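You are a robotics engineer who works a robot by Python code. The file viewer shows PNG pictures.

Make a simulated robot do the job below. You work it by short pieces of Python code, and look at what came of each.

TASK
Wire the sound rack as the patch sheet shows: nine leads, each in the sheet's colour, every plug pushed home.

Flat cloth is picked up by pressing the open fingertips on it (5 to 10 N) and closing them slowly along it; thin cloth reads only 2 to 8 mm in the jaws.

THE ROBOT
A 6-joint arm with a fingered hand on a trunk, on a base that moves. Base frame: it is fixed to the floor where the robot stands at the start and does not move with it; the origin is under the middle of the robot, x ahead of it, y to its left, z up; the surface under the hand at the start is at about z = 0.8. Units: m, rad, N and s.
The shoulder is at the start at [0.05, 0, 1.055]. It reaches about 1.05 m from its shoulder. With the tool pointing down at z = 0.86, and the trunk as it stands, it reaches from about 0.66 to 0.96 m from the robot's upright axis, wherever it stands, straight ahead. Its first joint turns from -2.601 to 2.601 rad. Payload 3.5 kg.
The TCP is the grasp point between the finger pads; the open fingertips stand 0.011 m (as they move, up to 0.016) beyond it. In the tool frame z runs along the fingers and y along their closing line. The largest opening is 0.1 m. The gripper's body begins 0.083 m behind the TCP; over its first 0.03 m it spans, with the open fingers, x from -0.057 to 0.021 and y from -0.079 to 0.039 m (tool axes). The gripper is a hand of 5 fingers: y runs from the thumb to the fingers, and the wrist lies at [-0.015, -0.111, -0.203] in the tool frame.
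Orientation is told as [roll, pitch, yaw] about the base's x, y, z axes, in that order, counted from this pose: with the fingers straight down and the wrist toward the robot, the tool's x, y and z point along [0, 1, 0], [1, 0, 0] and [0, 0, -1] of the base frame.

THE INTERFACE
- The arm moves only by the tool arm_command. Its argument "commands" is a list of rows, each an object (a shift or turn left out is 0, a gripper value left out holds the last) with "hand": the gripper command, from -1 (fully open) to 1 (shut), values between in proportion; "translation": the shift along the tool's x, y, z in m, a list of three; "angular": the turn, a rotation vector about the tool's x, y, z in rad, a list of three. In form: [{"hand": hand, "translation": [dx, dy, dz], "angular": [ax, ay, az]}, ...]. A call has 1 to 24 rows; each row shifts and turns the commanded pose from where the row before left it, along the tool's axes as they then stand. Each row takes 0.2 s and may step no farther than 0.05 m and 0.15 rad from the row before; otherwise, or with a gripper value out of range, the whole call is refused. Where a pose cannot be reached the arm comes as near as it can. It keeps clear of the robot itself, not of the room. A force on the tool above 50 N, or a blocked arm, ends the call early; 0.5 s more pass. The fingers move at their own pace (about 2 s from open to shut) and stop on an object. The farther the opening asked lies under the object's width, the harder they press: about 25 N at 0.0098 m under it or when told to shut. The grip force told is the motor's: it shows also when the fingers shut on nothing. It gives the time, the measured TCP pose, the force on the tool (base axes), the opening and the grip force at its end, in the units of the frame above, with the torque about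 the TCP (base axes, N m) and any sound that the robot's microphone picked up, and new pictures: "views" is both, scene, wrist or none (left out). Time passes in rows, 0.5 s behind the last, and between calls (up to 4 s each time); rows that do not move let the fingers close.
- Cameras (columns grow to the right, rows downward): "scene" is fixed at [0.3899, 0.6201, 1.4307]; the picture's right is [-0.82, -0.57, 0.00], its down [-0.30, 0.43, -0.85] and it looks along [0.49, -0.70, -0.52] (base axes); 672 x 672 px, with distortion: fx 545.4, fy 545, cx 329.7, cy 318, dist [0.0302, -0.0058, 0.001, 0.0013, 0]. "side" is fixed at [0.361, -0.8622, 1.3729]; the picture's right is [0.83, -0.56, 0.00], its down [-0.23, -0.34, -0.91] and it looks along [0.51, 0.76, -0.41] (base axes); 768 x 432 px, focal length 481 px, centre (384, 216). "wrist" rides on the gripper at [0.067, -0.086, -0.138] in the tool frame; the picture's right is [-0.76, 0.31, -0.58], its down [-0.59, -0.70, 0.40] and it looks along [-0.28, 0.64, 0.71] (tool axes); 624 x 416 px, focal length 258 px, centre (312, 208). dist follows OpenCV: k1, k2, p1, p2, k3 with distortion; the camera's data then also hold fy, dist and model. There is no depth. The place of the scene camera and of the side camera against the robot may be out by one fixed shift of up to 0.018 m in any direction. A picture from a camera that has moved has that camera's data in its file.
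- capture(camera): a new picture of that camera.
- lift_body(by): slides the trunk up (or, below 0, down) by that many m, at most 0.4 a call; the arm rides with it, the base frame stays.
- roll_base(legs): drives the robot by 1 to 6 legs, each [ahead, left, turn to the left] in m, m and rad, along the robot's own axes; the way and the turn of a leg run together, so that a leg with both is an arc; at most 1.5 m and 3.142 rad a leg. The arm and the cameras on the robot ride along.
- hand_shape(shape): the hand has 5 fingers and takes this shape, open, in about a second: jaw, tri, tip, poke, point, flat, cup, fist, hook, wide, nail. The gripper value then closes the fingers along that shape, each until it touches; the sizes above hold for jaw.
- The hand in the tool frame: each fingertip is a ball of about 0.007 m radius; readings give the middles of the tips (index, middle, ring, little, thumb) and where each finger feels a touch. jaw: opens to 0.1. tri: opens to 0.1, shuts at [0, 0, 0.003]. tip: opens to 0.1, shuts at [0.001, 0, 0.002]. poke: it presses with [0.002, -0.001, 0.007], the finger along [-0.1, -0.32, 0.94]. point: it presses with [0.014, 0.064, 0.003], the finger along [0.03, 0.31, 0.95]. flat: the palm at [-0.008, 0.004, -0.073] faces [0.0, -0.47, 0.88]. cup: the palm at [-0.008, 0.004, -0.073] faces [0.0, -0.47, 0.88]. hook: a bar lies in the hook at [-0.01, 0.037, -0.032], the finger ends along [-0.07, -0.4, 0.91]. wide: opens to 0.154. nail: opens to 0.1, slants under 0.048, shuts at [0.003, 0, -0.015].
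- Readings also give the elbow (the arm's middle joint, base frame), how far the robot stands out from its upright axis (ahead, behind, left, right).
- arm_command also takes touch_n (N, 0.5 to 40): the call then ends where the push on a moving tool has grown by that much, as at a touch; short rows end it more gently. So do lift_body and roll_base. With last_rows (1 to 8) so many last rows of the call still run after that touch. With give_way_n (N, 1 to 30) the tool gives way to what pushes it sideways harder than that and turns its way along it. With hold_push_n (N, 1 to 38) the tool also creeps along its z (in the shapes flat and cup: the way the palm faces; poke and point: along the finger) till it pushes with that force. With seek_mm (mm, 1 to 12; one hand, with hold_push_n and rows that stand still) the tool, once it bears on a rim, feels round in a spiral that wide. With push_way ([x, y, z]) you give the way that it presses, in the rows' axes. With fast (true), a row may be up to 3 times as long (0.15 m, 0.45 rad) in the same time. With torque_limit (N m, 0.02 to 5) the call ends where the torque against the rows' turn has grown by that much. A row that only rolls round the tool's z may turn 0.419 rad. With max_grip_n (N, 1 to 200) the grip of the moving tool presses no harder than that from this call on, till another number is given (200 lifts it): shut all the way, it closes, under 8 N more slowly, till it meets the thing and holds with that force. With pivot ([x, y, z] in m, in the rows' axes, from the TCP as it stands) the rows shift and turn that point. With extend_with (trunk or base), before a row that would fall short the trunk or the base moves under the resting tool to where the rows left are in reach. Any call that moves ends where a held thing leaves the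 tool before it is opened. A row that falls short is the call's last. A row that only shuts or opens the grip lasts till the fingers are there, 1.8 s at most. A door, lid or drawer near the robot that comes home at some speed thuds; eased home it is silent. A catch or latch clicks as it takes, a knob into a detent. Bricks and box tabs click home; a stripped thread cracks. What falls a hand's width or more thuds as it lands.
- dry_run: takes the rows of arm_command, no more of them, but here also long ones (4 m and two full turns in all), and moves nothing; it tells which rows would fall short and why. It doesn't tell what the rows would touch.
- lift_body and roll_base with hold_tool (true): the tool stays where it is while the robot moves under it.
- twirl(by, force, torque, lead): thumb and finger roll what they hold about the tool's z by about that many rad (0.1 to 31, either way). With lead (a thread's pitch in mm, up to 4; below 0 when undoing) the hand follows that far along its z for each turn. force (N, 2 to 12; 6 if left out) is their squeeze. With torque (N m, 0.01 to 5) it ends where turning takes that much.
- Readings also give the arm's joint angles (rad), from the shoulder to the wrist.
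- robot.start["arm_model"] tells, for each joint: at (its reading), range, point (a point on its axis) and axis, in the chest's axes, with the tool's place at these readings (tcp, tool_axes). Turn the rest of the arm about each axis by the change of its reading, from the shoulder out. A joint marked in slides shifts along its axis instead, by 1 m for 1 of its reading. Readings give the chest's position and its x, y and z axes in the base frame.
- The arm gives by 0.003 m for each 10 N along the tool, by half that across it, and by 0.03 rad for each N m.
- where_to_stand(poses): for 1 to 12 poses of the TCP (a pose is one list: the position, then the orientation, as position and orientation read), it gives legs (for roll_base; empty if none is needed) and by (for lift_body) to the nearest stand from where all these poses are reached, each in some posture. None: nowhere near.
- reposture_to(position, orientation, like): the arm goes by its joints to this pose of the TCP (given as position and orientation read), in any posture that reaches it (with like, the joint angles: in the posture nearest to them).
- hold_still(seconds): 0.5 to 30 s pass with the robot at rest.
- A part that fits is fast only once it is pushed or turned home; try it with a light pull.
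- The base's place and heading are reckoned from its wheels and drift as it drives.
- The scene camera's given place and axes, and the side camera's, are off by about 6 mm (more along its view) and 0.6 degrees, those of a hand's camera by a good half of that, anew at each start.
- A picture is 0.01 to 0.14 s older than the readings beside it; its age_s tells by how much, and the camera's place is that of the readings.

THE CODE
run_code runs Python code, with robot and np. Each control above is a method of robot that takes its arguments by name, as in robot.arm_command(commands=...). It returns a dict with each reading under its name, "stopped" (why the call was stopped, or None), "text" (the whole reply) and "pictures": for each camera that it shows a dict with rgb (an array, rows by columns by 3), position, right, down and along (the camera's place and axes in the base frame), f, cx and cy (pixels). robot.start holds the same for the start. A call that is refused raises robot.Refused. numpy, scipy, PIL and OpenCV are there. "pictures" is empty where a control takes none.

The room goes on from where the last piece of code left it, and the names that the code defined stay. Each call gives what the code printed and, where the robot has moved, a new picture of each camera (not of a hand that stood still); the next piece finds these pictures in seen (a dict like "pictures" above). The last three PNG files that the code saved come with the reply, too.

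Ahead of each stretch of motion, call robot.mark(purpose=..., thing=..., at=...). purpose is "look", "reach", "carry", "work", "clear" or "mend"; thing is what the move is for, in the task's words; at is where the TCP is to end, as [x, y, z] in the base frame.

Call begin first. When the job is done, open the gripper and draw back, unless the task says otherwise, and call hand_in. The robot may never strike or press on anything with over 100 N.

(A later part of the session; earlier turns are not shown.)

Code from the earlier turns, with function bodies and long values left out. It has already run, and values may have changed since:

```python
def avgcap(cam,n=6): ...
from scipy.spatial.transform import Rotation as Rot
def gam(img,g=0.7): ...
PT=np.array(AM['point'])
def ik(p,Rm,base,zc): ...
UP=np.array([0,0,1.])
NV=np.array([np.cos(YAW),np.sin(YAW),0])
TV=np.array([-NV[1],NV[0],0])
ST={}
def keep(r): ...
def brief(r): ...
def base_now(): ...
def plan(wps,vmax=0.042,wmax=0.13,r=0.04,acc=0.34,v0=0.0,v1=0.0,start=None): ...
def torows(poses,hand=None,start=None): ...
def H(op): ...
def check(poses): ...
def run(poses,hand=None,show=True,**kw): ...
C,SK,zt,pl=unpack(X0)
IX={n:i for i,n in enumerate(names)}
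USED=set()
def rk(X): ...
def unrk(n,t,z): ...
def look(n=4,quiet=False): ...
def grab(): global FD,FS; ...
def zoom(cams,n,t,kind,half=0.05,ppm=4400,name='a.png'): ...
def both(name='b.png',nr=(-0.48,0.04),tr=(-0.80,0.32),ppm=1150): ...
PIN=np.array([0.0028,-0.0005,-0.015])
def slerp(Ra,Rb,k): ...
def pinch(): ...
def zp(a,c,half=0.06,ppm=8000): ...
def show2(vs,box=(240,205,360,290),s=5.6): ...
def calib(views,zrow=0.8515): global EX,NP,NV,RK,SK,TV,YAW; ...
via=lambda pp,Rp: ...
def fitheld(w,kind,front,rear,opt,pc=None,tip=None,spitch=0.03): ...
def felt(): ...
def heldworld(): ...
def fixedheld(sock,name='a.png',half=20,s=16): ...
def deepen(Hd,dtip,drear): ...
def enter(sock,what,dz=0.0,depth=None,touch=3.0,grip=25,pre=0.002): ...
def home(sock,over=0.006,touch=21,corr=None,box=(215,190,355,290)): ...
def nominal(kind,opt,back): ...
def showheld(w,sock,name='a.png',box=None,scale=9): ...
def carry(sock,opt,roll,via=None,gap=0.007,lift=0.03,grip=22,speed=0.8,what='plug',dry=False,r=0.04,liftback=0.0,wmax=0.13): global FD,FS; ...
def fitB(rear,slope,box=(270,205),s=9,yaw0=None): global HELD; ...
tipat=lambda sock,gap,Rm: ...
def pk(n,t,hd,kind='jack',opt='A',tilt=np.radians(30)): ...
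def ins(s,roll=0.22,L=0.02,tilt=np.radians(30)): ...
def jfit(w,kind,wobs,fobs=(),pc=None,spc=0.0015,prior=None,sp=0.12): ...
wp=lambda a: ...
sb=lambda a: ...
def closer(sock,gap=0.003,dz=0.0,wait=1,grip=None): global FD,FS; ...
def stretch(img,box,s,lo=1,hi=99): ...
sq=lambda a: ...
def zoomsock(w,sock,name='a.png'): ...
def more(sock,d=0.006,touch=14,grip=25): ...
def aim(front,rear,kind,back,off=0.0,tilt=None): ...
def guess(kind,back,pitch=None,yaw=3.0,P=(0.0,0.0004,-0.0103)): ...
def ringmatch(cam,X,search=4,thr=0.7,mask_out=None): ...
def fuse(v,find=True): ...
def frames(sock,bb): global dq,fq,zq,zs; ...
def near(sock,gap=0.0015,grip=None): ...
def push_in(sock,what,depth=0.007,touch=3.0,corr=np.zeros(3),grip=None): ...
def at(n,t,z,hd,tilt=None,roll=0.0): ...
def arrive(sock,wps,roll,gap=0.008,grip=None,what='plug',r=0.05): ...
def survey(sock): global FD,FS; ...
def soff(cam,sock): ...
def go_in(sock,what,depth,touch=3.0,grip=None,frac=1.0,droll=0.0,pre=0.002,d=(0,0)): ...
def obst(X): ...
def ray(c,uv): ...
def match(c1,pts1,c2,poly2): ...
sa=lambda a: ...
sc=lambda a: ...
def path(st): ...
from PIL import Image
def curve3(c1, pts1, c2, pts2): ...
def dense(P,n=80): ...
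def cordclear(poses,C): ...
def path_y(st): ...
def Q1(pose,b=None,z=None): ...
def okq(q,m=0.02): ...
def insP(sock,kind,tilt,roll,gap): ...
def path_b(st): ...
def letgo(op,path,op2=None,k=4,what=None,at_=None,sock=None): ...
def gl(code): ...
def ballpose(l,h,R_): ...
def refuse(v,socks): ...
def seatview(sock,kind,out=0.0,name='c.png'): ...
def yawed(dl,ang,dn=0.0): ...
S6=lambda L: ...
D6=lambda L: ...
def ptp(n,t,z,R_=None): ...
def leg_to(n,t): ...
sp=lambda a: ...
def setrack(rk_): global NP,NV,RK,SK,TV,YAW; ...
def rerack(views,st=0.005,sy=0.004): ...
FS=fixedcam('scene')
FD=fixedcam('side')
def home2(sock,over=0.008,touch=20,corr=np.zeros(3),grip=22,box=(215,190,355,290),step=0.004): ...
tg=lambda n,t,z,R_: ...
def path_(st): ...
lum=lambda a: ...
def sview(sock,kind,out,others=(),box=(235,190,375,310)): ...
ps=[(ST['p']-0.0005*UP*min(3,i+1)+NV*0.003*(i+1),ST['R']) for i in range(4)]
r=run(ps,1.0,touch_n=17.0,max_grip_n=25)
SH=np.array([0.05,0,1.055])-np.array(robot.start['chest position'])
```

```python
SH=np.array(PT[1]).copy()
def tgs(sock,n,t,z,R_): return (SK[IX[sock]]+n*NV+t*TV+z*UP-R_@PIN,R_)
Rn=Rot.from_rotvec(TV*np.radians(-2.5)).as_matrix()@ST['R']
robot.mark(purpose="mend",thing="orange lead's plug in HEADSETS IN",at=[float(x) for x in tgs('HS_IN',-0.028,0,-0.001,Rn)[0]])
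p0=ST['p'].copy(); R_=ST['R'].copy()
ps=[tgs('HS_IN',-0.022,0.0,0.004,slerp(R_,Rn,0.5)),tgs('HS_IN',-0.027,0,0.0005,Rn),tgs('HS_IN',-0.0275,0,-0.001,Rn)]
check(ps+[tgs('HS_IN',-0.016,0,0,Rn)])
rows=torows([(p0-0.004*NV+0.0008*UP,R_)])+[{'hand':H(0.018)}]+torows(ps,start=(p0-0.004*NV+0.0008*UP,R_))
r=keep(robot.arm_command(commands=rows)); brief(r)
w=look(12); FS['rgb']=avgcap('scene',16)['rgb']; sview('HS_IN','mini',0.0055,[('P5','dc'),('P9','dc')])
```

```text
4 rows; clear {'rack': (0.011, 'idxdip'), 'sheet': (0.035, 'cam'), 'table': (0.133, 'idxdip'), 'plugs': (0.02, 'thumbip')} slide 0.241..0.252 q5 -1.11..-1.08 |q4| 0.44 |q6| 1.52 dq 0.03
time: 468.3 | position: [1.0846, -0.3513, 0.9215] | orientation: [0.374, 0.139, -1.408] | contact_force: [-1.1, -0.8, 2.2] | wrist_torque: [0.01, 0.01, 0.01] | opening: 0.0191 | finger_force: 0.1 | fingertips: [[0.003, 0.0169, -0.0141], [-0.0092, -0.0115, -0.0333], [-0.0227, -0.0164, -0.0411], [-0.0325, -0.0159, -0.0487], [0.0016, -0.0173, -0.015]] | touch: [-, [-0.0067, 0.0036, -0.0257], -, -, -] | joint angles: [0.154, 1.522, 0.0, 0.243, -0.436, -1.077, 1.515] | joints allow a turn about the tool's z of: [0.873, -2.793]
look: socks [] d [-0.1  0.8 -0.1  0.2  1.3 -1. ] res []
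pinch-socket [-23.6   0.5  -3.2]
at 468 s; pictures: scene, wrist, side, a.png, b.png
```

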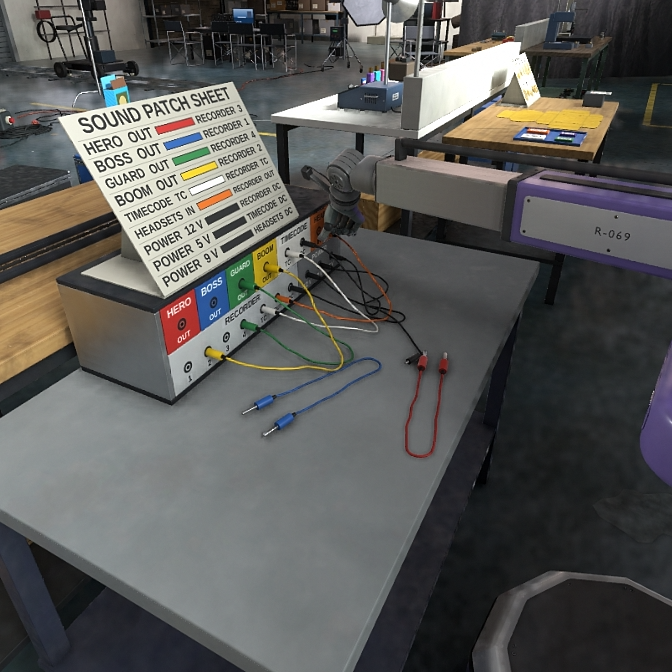

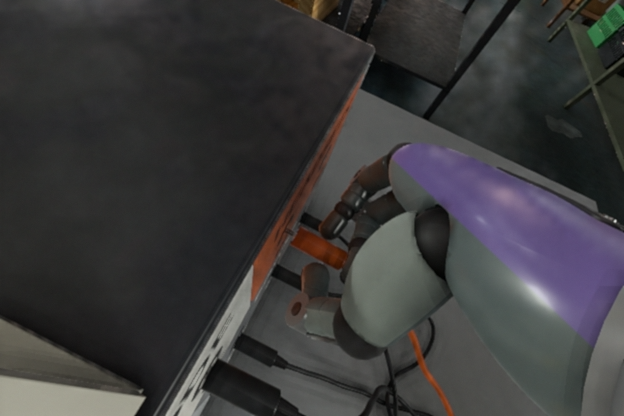

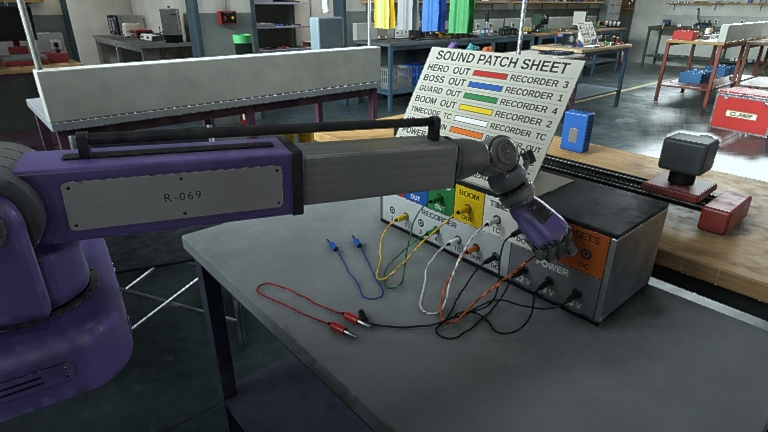

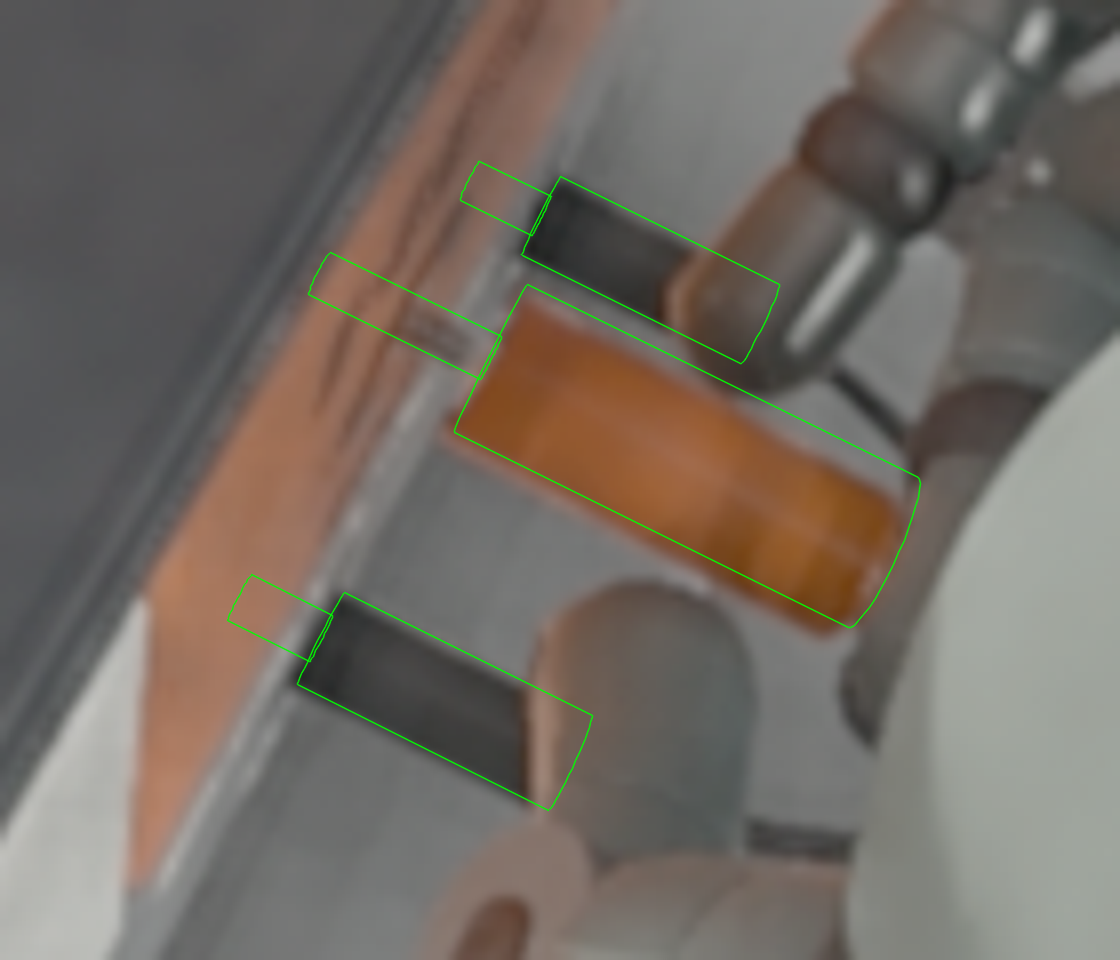

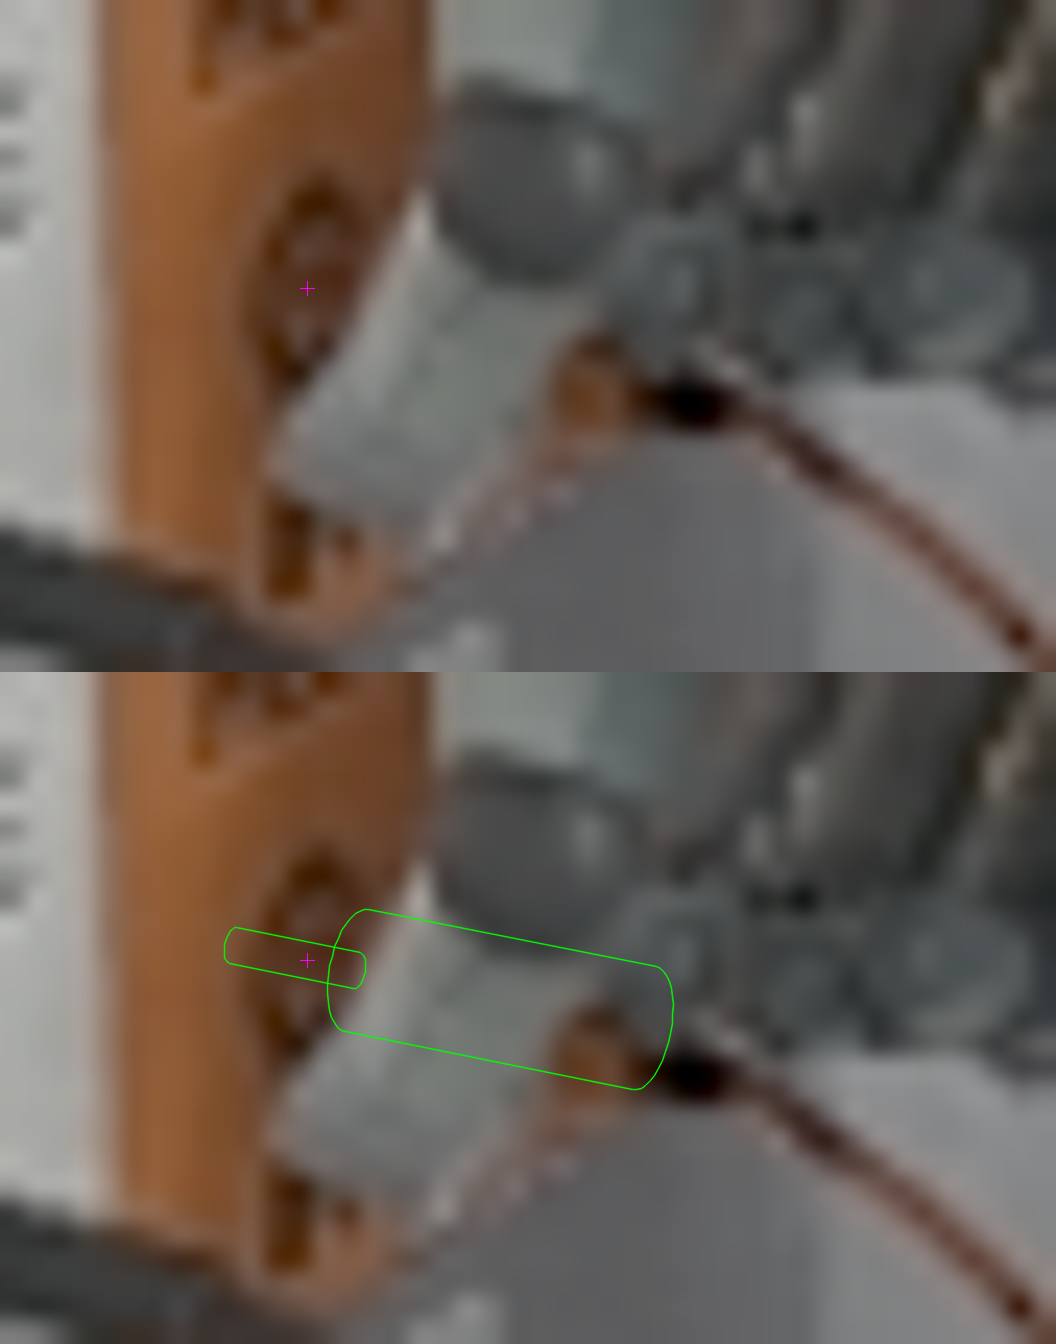

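```python
R_=ST['R'].copy()
rows=torows([tgs('HS_IN',-0.026,0.0,-0.0012,R_)])+[{'hand':1.0}]
r=keep(robot.arm_command(commands=rows,max_grip_n=25)); brief(r)
w=look(6,True); P_=rk(pinch())-rk(SK[IX['HS_IN']]); print(P_,felt())
if felt()[2]<-0.012:
    cr=-(P_[1]-0.0005)*TV-(P_[2]+0.0003)*UP
    ps=[(ST['p']+cr+NV*0.003*(i+1),ST['R']) for i in range(5)]; check(ps[:4])
    robot.mark(purpose="work",thing="orange lead's plug into HEADSETS IN",at=[float(x) for x in ST['p']+0.005*NV])
    r=run(ps,1.0,touch_n=19.0)
    if 'snap' in r['text']: USED.add('HS_IN')
w=look(12); FS['rgb']=avgcap('scene',16)['rgb']; sview('HS_IN','mini',0.0,[('P5','dc'),('P9','dc')])
```

```text
time: 469.8 | position: [1.085, -0.3518, 0.9228] | orientation: [0.374, 0.139, -1.408] | contact_force: [-0.3, 0.1, -0.1] | wrist_torque: [0.04, 0.0, 0.0] | opening: 0.0053 | finger_force: 25.0 | fingertips: [[0.0045, 0.009, -0.0161], [-0.0076, -0.0155, -0.0392], [-0.0227, -0.0194, -0.0473], [-0.0326, -0.0182, -0.0554], [0.0029, -0.0118, -0.0152]] | touch: [[0.0052, 0.0048, -0.0162], -, -, -, [0.0029, -0.0069, -0.0158]] | joint angles: [0.154, 1.524, 0.0, 0.241, -0.436, -1.079, 1.513] | joints allow a turn about the tool's z of: [0.873, -2.793]
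[-0.0244 -0.0001 -0.0019] [ 0.004  -0.0011 -0.016 ]
4 rows; clear {'rack': (0.007, 'idxdip'), 'sheet': (0.032, 'cam'), 'table': (0.133, 'idxdip'), 'plugs': (0.019, 'thumbip')} slide 0.245..0.254 q5 -1.08..-1.08 |q4| 0.44 |q6| 1.52 dq 0.00
time: 471.2 | position: [1.093, -0.3512, 0.9246] | orientation: [0.376, 0.14, -1.414] | contact_force: [-17.9, -2.7, -3.8] | wrist_torque: [0.06, -0.31, -0.17] | opening: 0.0048 | finger_force: 24.4 | fingertips: [[0.0046, 0.0087, -0.0155], [-0.0079, -0.0147, -0.0487], [-0.0226, -0.019, -0.0551], [-0.032, -0.0164, -0.0634], [0.0006, -0.0111, -0.0158]] | touch: [[0.0037, 0.0059, -0.0148], -, -, -, [0.0002, -0.0074, -0.0154]] | joint angles: [0.148, 1.527, 0.0, 0.251, -0.44, -1.084, 1.522] | joints allow a turn about the tool's z of: [0.698, -2.618] | heard: snap
   off target mm [-5.6 -2.3  0.2] rad [ 0.002 -0.002 -0.006]
look: socks [] d [-0.2  0.5  0.5 -0.7  0.1 -0.1] res []
pinch-socket [-15.4  -0.6   0.4]
at 471 s; pictures: scene, wrist, side, a.png, b.png
```

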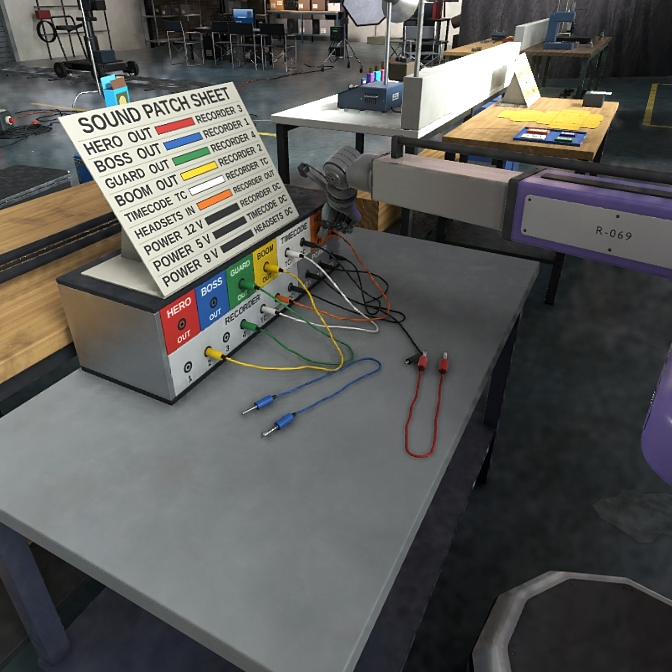

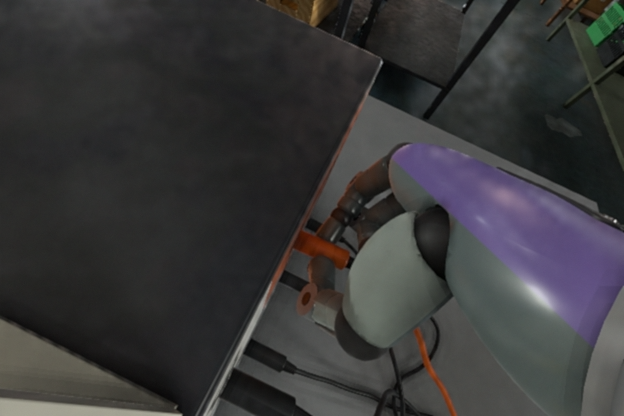

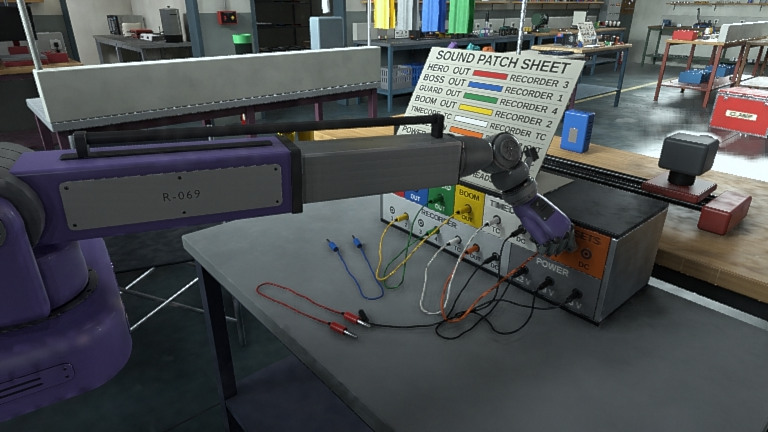

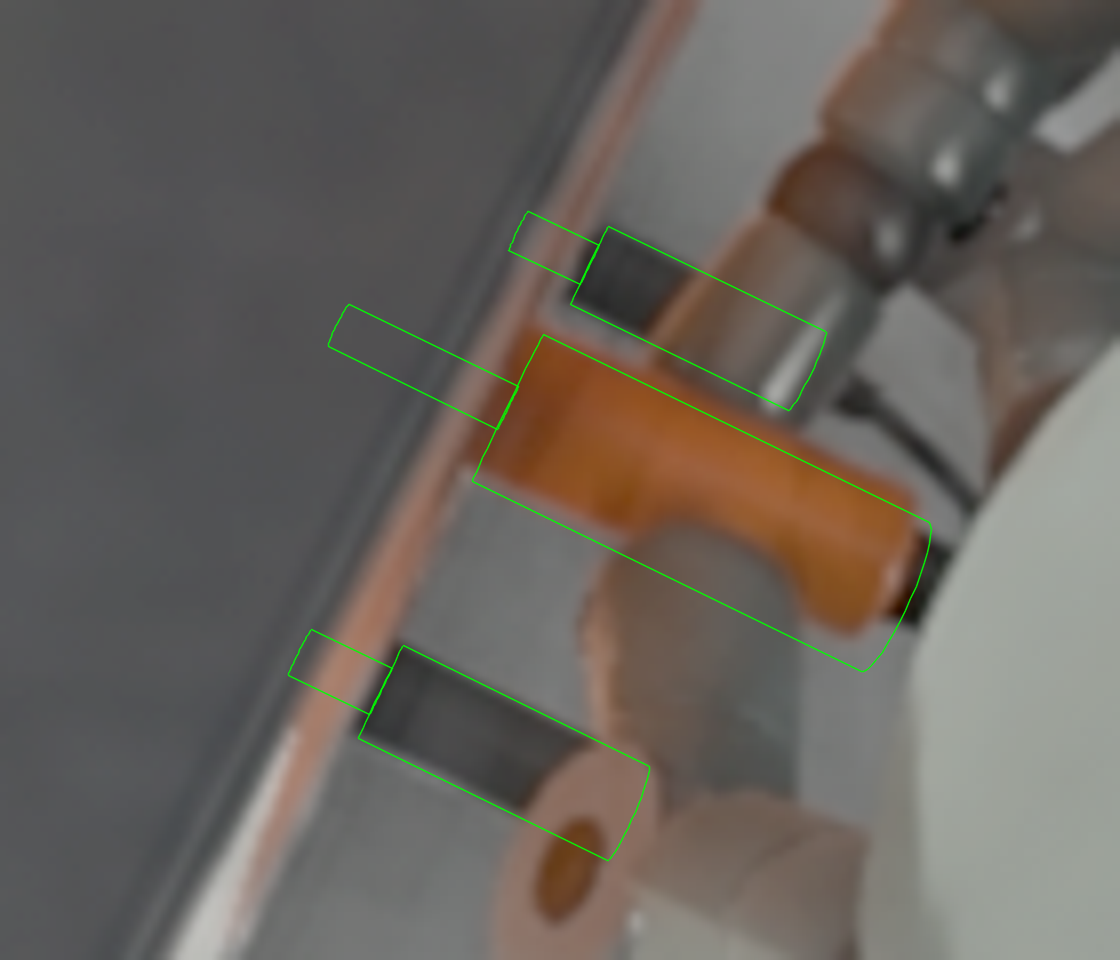

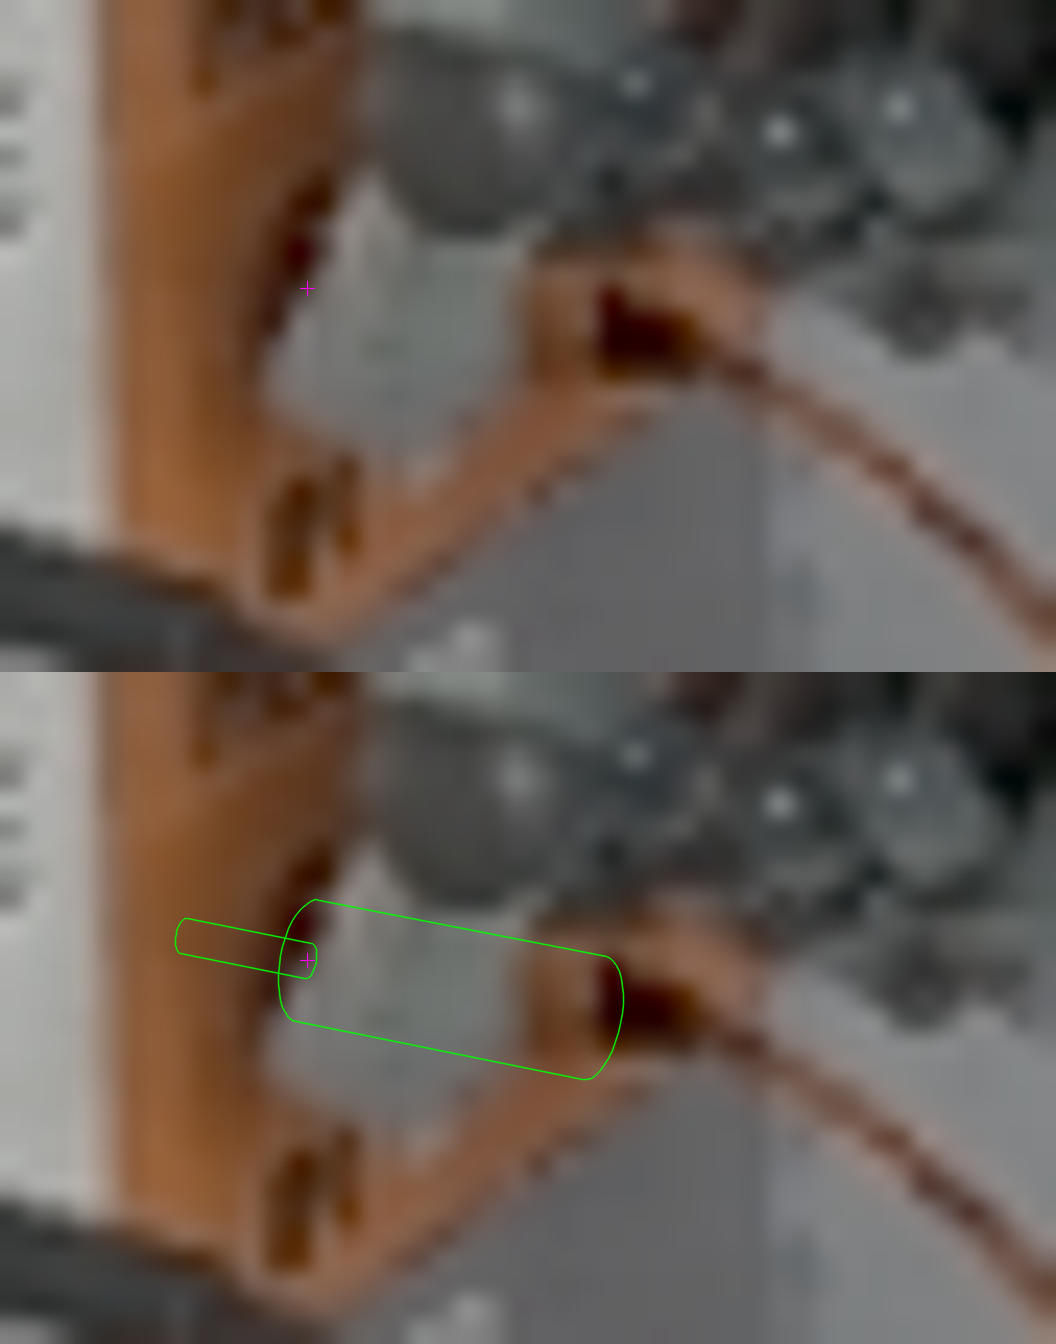

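```python
grab(); FS['rgb']=avgcap('scene',24)['rgb']; FD['rgb']=avgcap('side',24)['rgb']
both('a.png',(-0.48,0.03),(-0.65,0.15),1150)
zoom([FS,FD],-0.335,-0.285,'dc',0.07,5000,'b.png')
zoom([FS,FD],-0.17,-0.01,'jack',0.07,5000,'c.png')
```

```text
at 471 s; pictures: a.png, b.png, c.png
```

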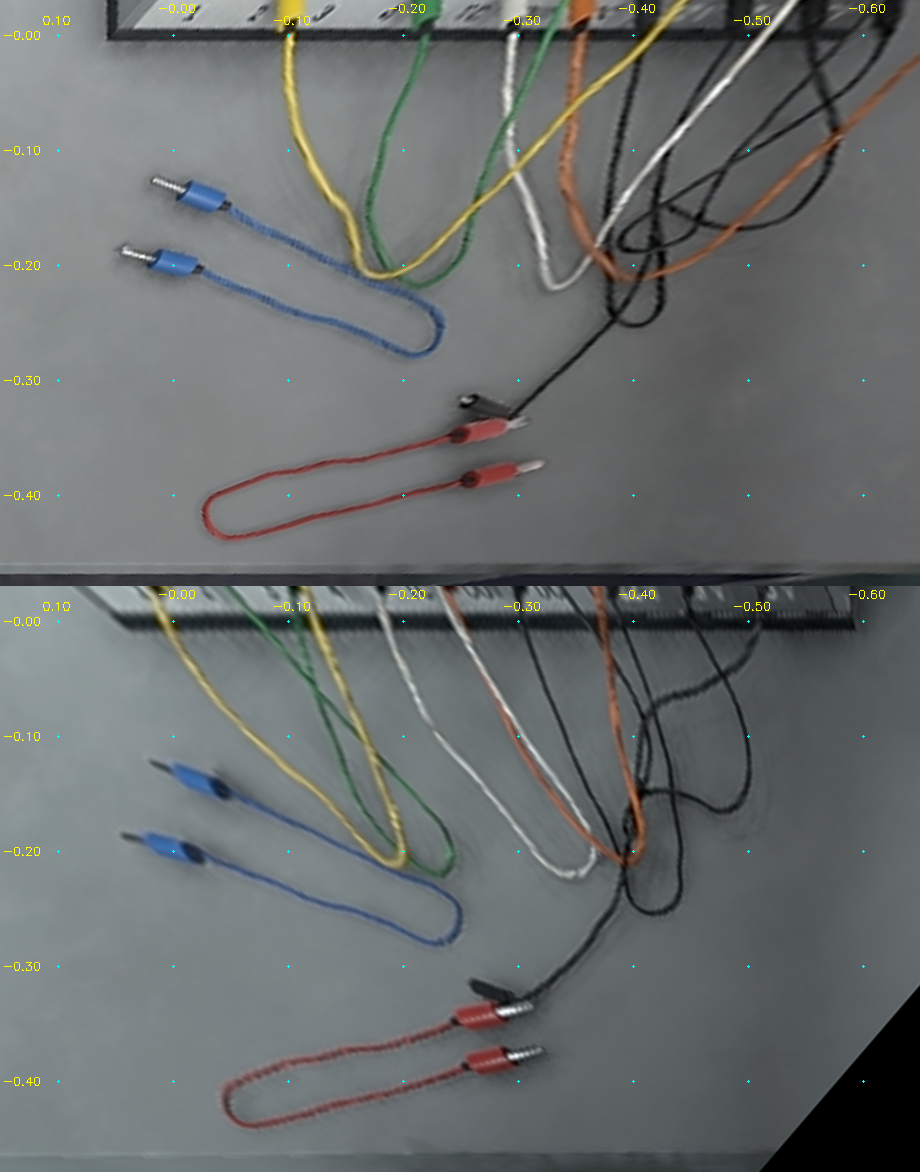

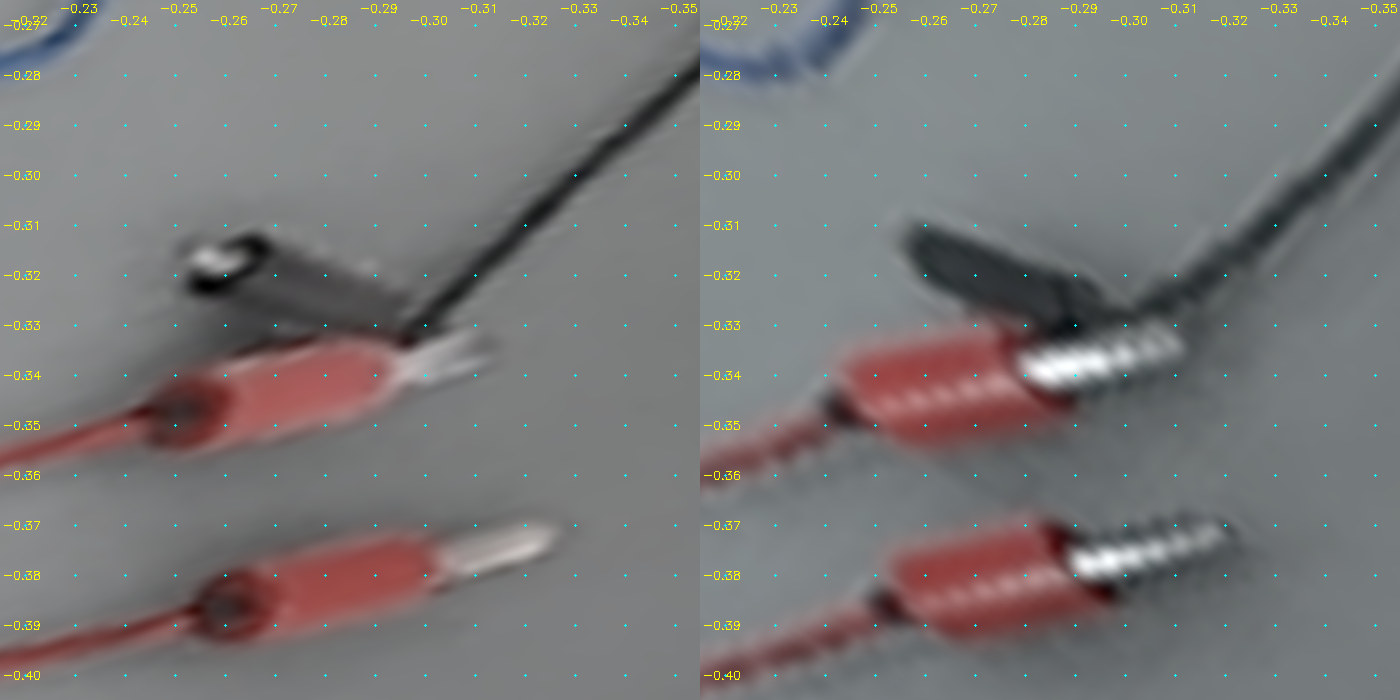

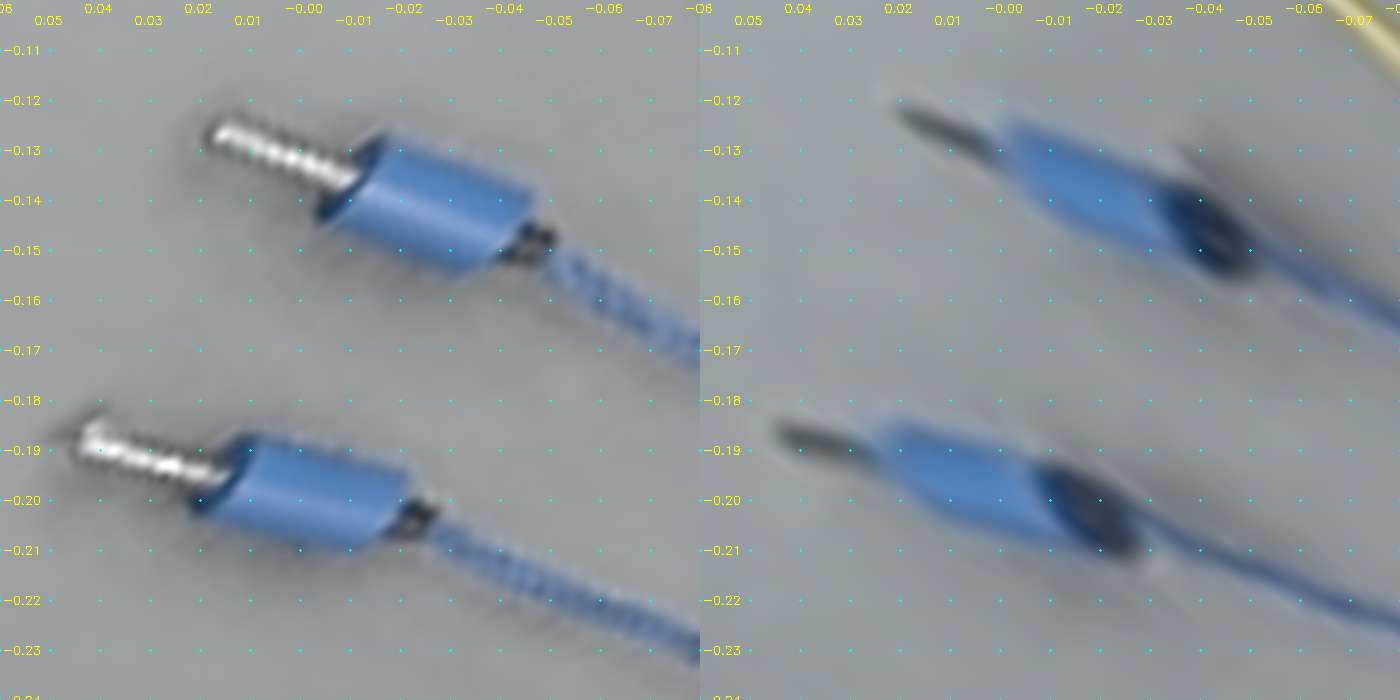

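```python
print([l for l in ST['text'].split('\n') if 'stands out' in l or 'trunk' in l]); print({k:ST[k] for k in ST if 'stand' in k or 'trunk' in k})
base,zc=base_now(); print(rk(np.r_[base[:2],0]),zc)
TG={'b1':at(-0.1435,-0.0315,0.809,70,27),'b2':at(-0.17,0.04,0.809,65,23),'red1':at(-0.345,-0.26,0.809,-77,27),'red2':at(-0.35,-0.25,0.809,-85,23),'A1':at(-0.325,-0.28,0.809,70,23),
'R1a':insP('R1','jack',27,0.2,0.06),'R1':insP('R1','jack',27,0.2,-0.003),'R3':insP('R3','jack',27,0.25,-0.003),'BOSS':insP('BOSS','jack',23,0.14,-0.003),'HERO':insP('HERO','jack',23,0.14,-0.003),'HS_DC':insP('HS_DC','dc',22,0.14,-0.006)}
for nb,tb in [(-0.845,-0.07),(-0.85,-0.03),(-0.86,0.0)]:
    b_=[*unrk(nb,tb,0)[:2],base[2]]; print(nb,tb)
    for k_,P_ in TG.items():
        q=Q1(P_,b_); print('  ',k_,q,'' if okq(q) else 'NO')
```

```text
['trunk travel left (down, up): [-0.649, 0.061]', 'stands out: [0.885, 0.352, 0.316, 0.314]']
{'trunk travel left (down, up)': [-0.649, 0.061], 'stands out': [0.885, 0.352, 0.316, 0.314]}
[-0.8557 -0.1878  0.    ] 1.1533
-0.845 -0.07
   b1 [-0.11  1.23  0.    0.07  0.33 -0.48  0.25] 
   b2 [-0.3   1.22  0.    0.05 -0.18 -0.49  0.86] 
   red1 [-0.02  1.24  0.    0.09 -0.58 -1.76  3.01] NO
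   red2 [ 0.01  1.26  0.    0.1  -0.47 -1.84  3.07] NO
   A1 [ 0.51  1.17  0.   -0.02  0.77 -0.74 -0.62] NO
   R1a [-0.37  1.38  0.    0.16 -0.6  -1.14  2.16] 
   R1 [-0.35  1.39  0.    0.22 -0.59 -1.14  2.13] 
   R3 [-0.17  1.39  0.    0.21 -0.49 -1.04  1.96] 
   BOSS [-0.23  1.52  0.    0.21 -0.57 -1.24  1.9 ] 
   HERO [-0.35  1.52  0.    0.22 -0.59 -1.31  2.01] 
   HS_DC [ 0.38  1.53  0.    0.31 -0.32 -0.99  1.27] 
-0.85 -0.03
   b1 [-0.03  1.23  0.    0.07  0.43 -0.51  0.11] 
   b2 [-0.21  1.22  0.    0.05 -0.06 -0.48  0.7 ] 
   red1 [ 0.05  1.25  0.    0.1  -0.62 -1.73  2.95] 
   red2 [ 0.07  1.26  0.    0.11 -0.51 -1.82  3.  ] NO
   A1 [ 0.57  1.19  0.    0.    0.77 -0.8  -0.66] NO
   R1a [-0.3   1.38  0.    0.16 -0.58 -1.1   2.1 ] 
   R1 [-0.29  1.39  0.    0.22 -0.58 -1.11  2.08] 
   R3 [-0.11  1.4   0.    0.21 -0.47 -1.02  1.9 ] 
   BOSS [-0.18  1.52  0.    0.21 -0.55 -1.21  1.85] 
   HERO [-0.3   1.52  0.    0.22 -0.58 -1.28  1.96] 
   HS_DC [ 0.42  1.53  0.    0.33 -0.3  -0.98  1.23] NO
-0.86 0.0
   b1 [ 0.02  1.24  0.    0.09  0.48 -0.54  0.03] 
   b2 [-0.15  1.23  0.    0.05  0.03 -0.49  0.58] 
   red1 [ 0.1   1.25  0.    0.12 -0.64 -1.71  2.9 ] 
   red2 [ 0.12  1.27  0.    0.13 -0.53 -1.8   2.96] 
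   A1 [ 0.61  1.21  0.    0.03  0.77 -0.84 -0.67] 
   R1a [-0.25  1.38  0.    0.16 -0.57 -1.07  2.05] 
   R1 [-0.24  1.39  0.    0.22 -0.56 -1.08  2.03] 
   R3 [-0.07  1.4   0.    0.22 -0.45 -1.    1.85] 
   BOSS [-0.13  1.52  0.    0.22 -0.54 -1.19  1.81] 
   HERO [-0.25  1.52  0.    0.23 -0.57 -1.25  1.92] 
   HS_DC [ 0.44  1.53  0.    0.36 -0.28 -0.98  1.2 ] NO
at 471 s; pictures: none, as the robot has not moved
```

```python
TILT=np.radians(27); SKIP='HS_IN'
lg=leg_to(-0.87,-0.01); print(lg)
pgb,Rgb=aim((-0.1355,-0.009),(-0.146,-0.039),'jack',0.024)
shift=unrk(-0.87,-0.01,0)-np.r_[base_now()[0][:2],0]; shift[2]=0
pend=pgb-shift+0.15*UP-0.01*NV
def path_(st):
    p0,R_=st
    return plan([(p0+0.026*UP-0.018*NV,R_,0.5),at(-0.11,-0.44,0.99,12,25,0.08),(pend,Rgb)],r=0.04,start=st)
ps=path_((ST['p'],ST['R'])); Q=check(ps); print(rk(pend+Rgb@PIN),Q[-1].round(2))
letgo(0.021,path_,op2=0.022,k=5,what="blue lead's first plug",at_=pgb,sock="orange lead's plug in HEADSETS IN"); SKIP=None
r=keep(robot.roll_base(legs=[lg])); brief(r)
base,zc=base_now(); print(rk(np.r_[base[:2],0]),rk(pinch()))
w=look(8); Image.fromarray(gam(w['rgb'])).resize((1248,832),Image.BICUBIC).save('a.png')
```

```text
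[-0.03718132396893079, 0.17443584401409196, 0.0]
14 rows; clear {'rack': (0.016, 'idxdip'), 'sheet': (0.045, 'cam'), 'table': (0.142, 'idxdip'), 'plugs': (0.024, 'thumbip')} slide 0.056..0.246 q5 -1.11..-0.77 |q4| 0.44 |q6| 1.51 dq 0.15
[-0.1391 -0.2093  0.9585] [ 0.01  1.5   0.    0.06  0.34 -0.79  0.21]
14 rows; clear {'rack': (0.016, 'idxdip'), 'sheet': (0.045, 'cam'), 'table': (0.142, 'idxdip'), 'plugs': (0.024, 'thumbip')} slide 0.056..0.246 q5 -1.11..-0.77 |q4| 0.44 |q6| 1.51 dq 0.15
time: 476.1 | position: [0.9341, -0.0936, 0.9431] | orientation: [0.469, 0.001, -0.218] | contact_force: [0.3, 0.3, -0.3] | wrist_torque: [0.0, 0.02, 0.0] | opening: 0.0214 | finger_force: 0.1 | fingertips: [[0.0031, 0.0177, -0.0136], [-0.0096, -0.0123, -0.0321], [-0.023, -0.0172, -0.0414], [-0.0334, -0.0168, -0.0493], [0.0013, -0.0181, -0.0159]] | joint angles: [0.007, 1.503, 0.0, 0.052, 0.339, -0.784, 0.206] | joints allow a turn about the tool's z of: [2.269, -2.618]
   off target mm [-3.   2.1 -0.8]
time: 477.9 | position: [0.8982, 0.0802, 0.9437] | orientation: [0.471, 0.001, -0.22] | contact_force: [0.0, -0.2, 0.0] | wrist_torque: [-0.02, -0.01, 0.0] | opening: 0.0214 | finger_force: 0.2 | fingertips: [[0.0031, 0.0177, -0.0136], [-0.0096, -0.0123, -0.0321], [-0.023, -0.0172, -0.0414], [-0.0334, -0.0168, -0.0493], [0.0013, -0.0181, -0.0159]] | joint angles: [0.007, 1.503, 0.0, 0.052, 0.34, -0.784, 0.208]
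[-0.8707 -0.0085  0.    ] [-0.157  -0.03    0.9583]
look: socks ['HERO', 'BOSS', 'R1'] d [-1.3  2.3 -0.  -0.9  1.3  1.6] res [0.05 0.03 0.23]
at 478 s; pictures: scene, wrist, side, a.png
```

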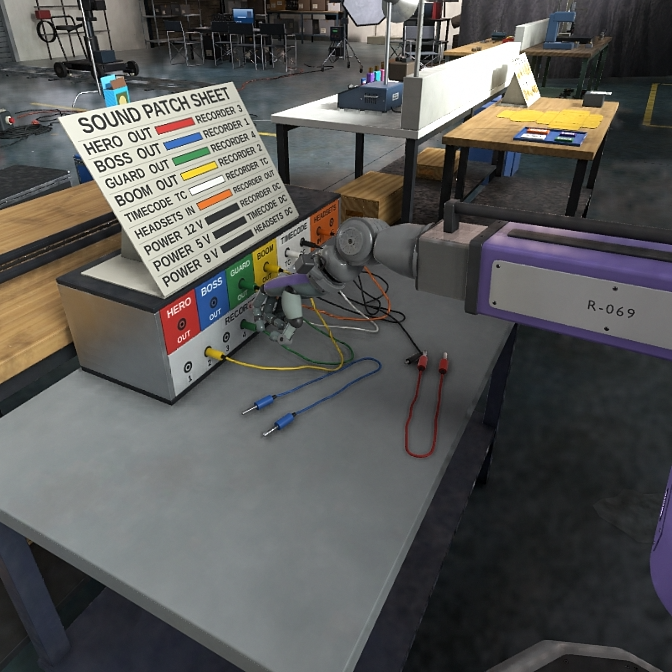

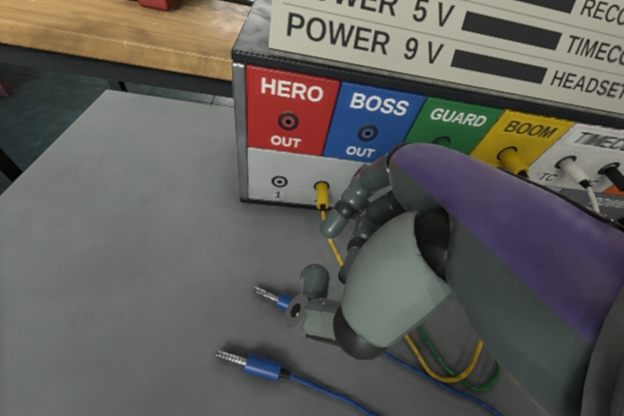

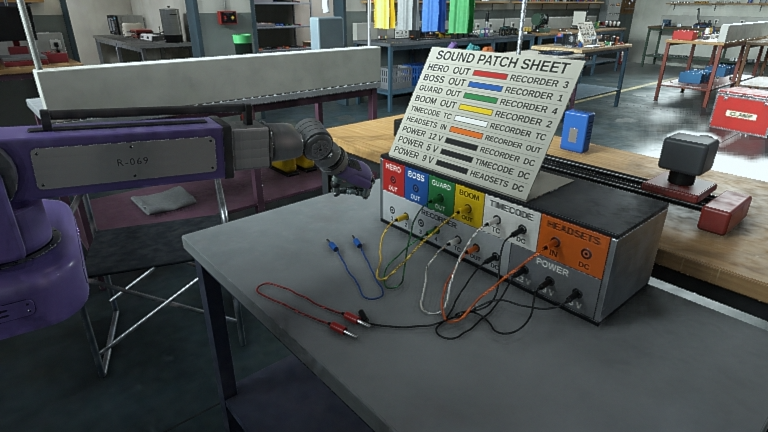

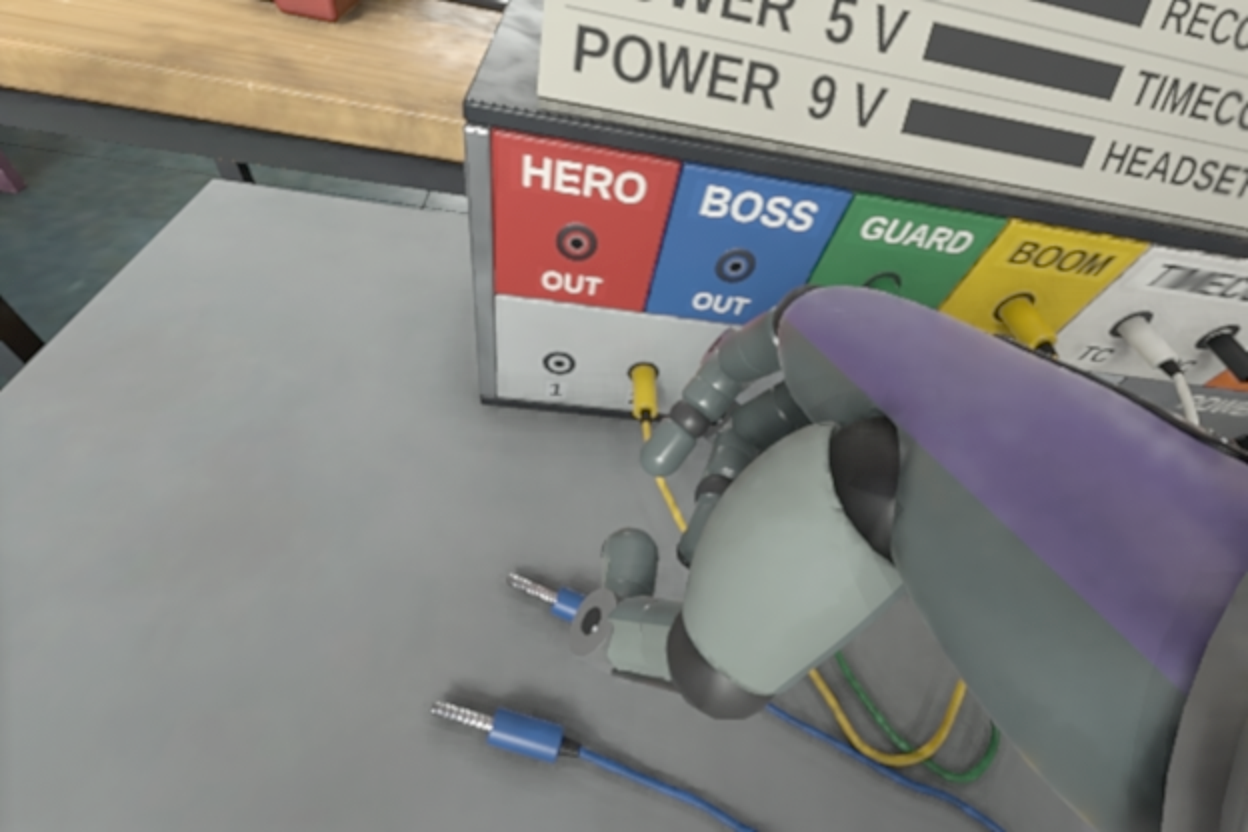

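```python
rerack([w]); w=look(8)
pg,Rg=aim((-0.1355,-0.009),(-0.146,-0.039),'jack',0.024)
ps=plan([(pg+0.018*UP,Rg)]); check(ps+[(pg,Rg)])
run(ps+[ps[-1]])
w=look(8); c_=(-0.16,-0.02)
zoom([w['cam']|{'rgb':gam(w['rgb'])}],*c_,'jack',0.06,8000,'a.png')
```

```text
rack moved [ 1.6 -1.5 -1.8] d [-0.1 -0.5  0.2 -1.   0.8  0.4] cost 2.6
look: socks ['HERO', 'BOSS', 'R1'] d [ 1.1 -2.8  0.4 -0.4 -0.2 -1. ] res [0.19 0.06 0.1 ]
7 rows; clear {'rack': (0.095, 'idxpip'), 'sheet': (0.116, 'idxpip'), 'table': (0.001, 'thumbip'), 'plugs': (0.043, 'idxpip')} slide 0.056..0.099 q5 -0.77..-0.55 |q4| 0.48 |q6| 0.20 dq 0.06
time: 479.7 | position: [0.9138, 0.0784, 0.8124] | orientation: [0.471, 0.002, -0.22] | contact_force: [-0.4, -0.3, 0.1] | wrist_torque: [-0.01, 0.01, 0.0] | opening: 0.0214 | finger_force: 0.0 | fingertips: [[0.0031, 0.0177, -0.0136], [-0.0096, -0.0123, -0.0321], [-0.023, -0.0172, -0.0414], [-0.0334, -0.0168, -0.0493], [0.0013, -0.0181, -0.0159]] | joint angles: [0.01, 1.274, 0.0, 0.093, 0.454, -0.574, 0.061] | joints allow a turn about the tool's z of: [2.793, -2.967]
   off target mm [0.2 0.9 0.5] rad [0.    0.002 0.001]
look: socks ['R1', 'R3'] d [ 0.1 -0.2 -0.4 -1.1 -1.1  1. ] res [0.05 0.06]
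at 480 s; pictures: scene, wrist, side, a.png
```

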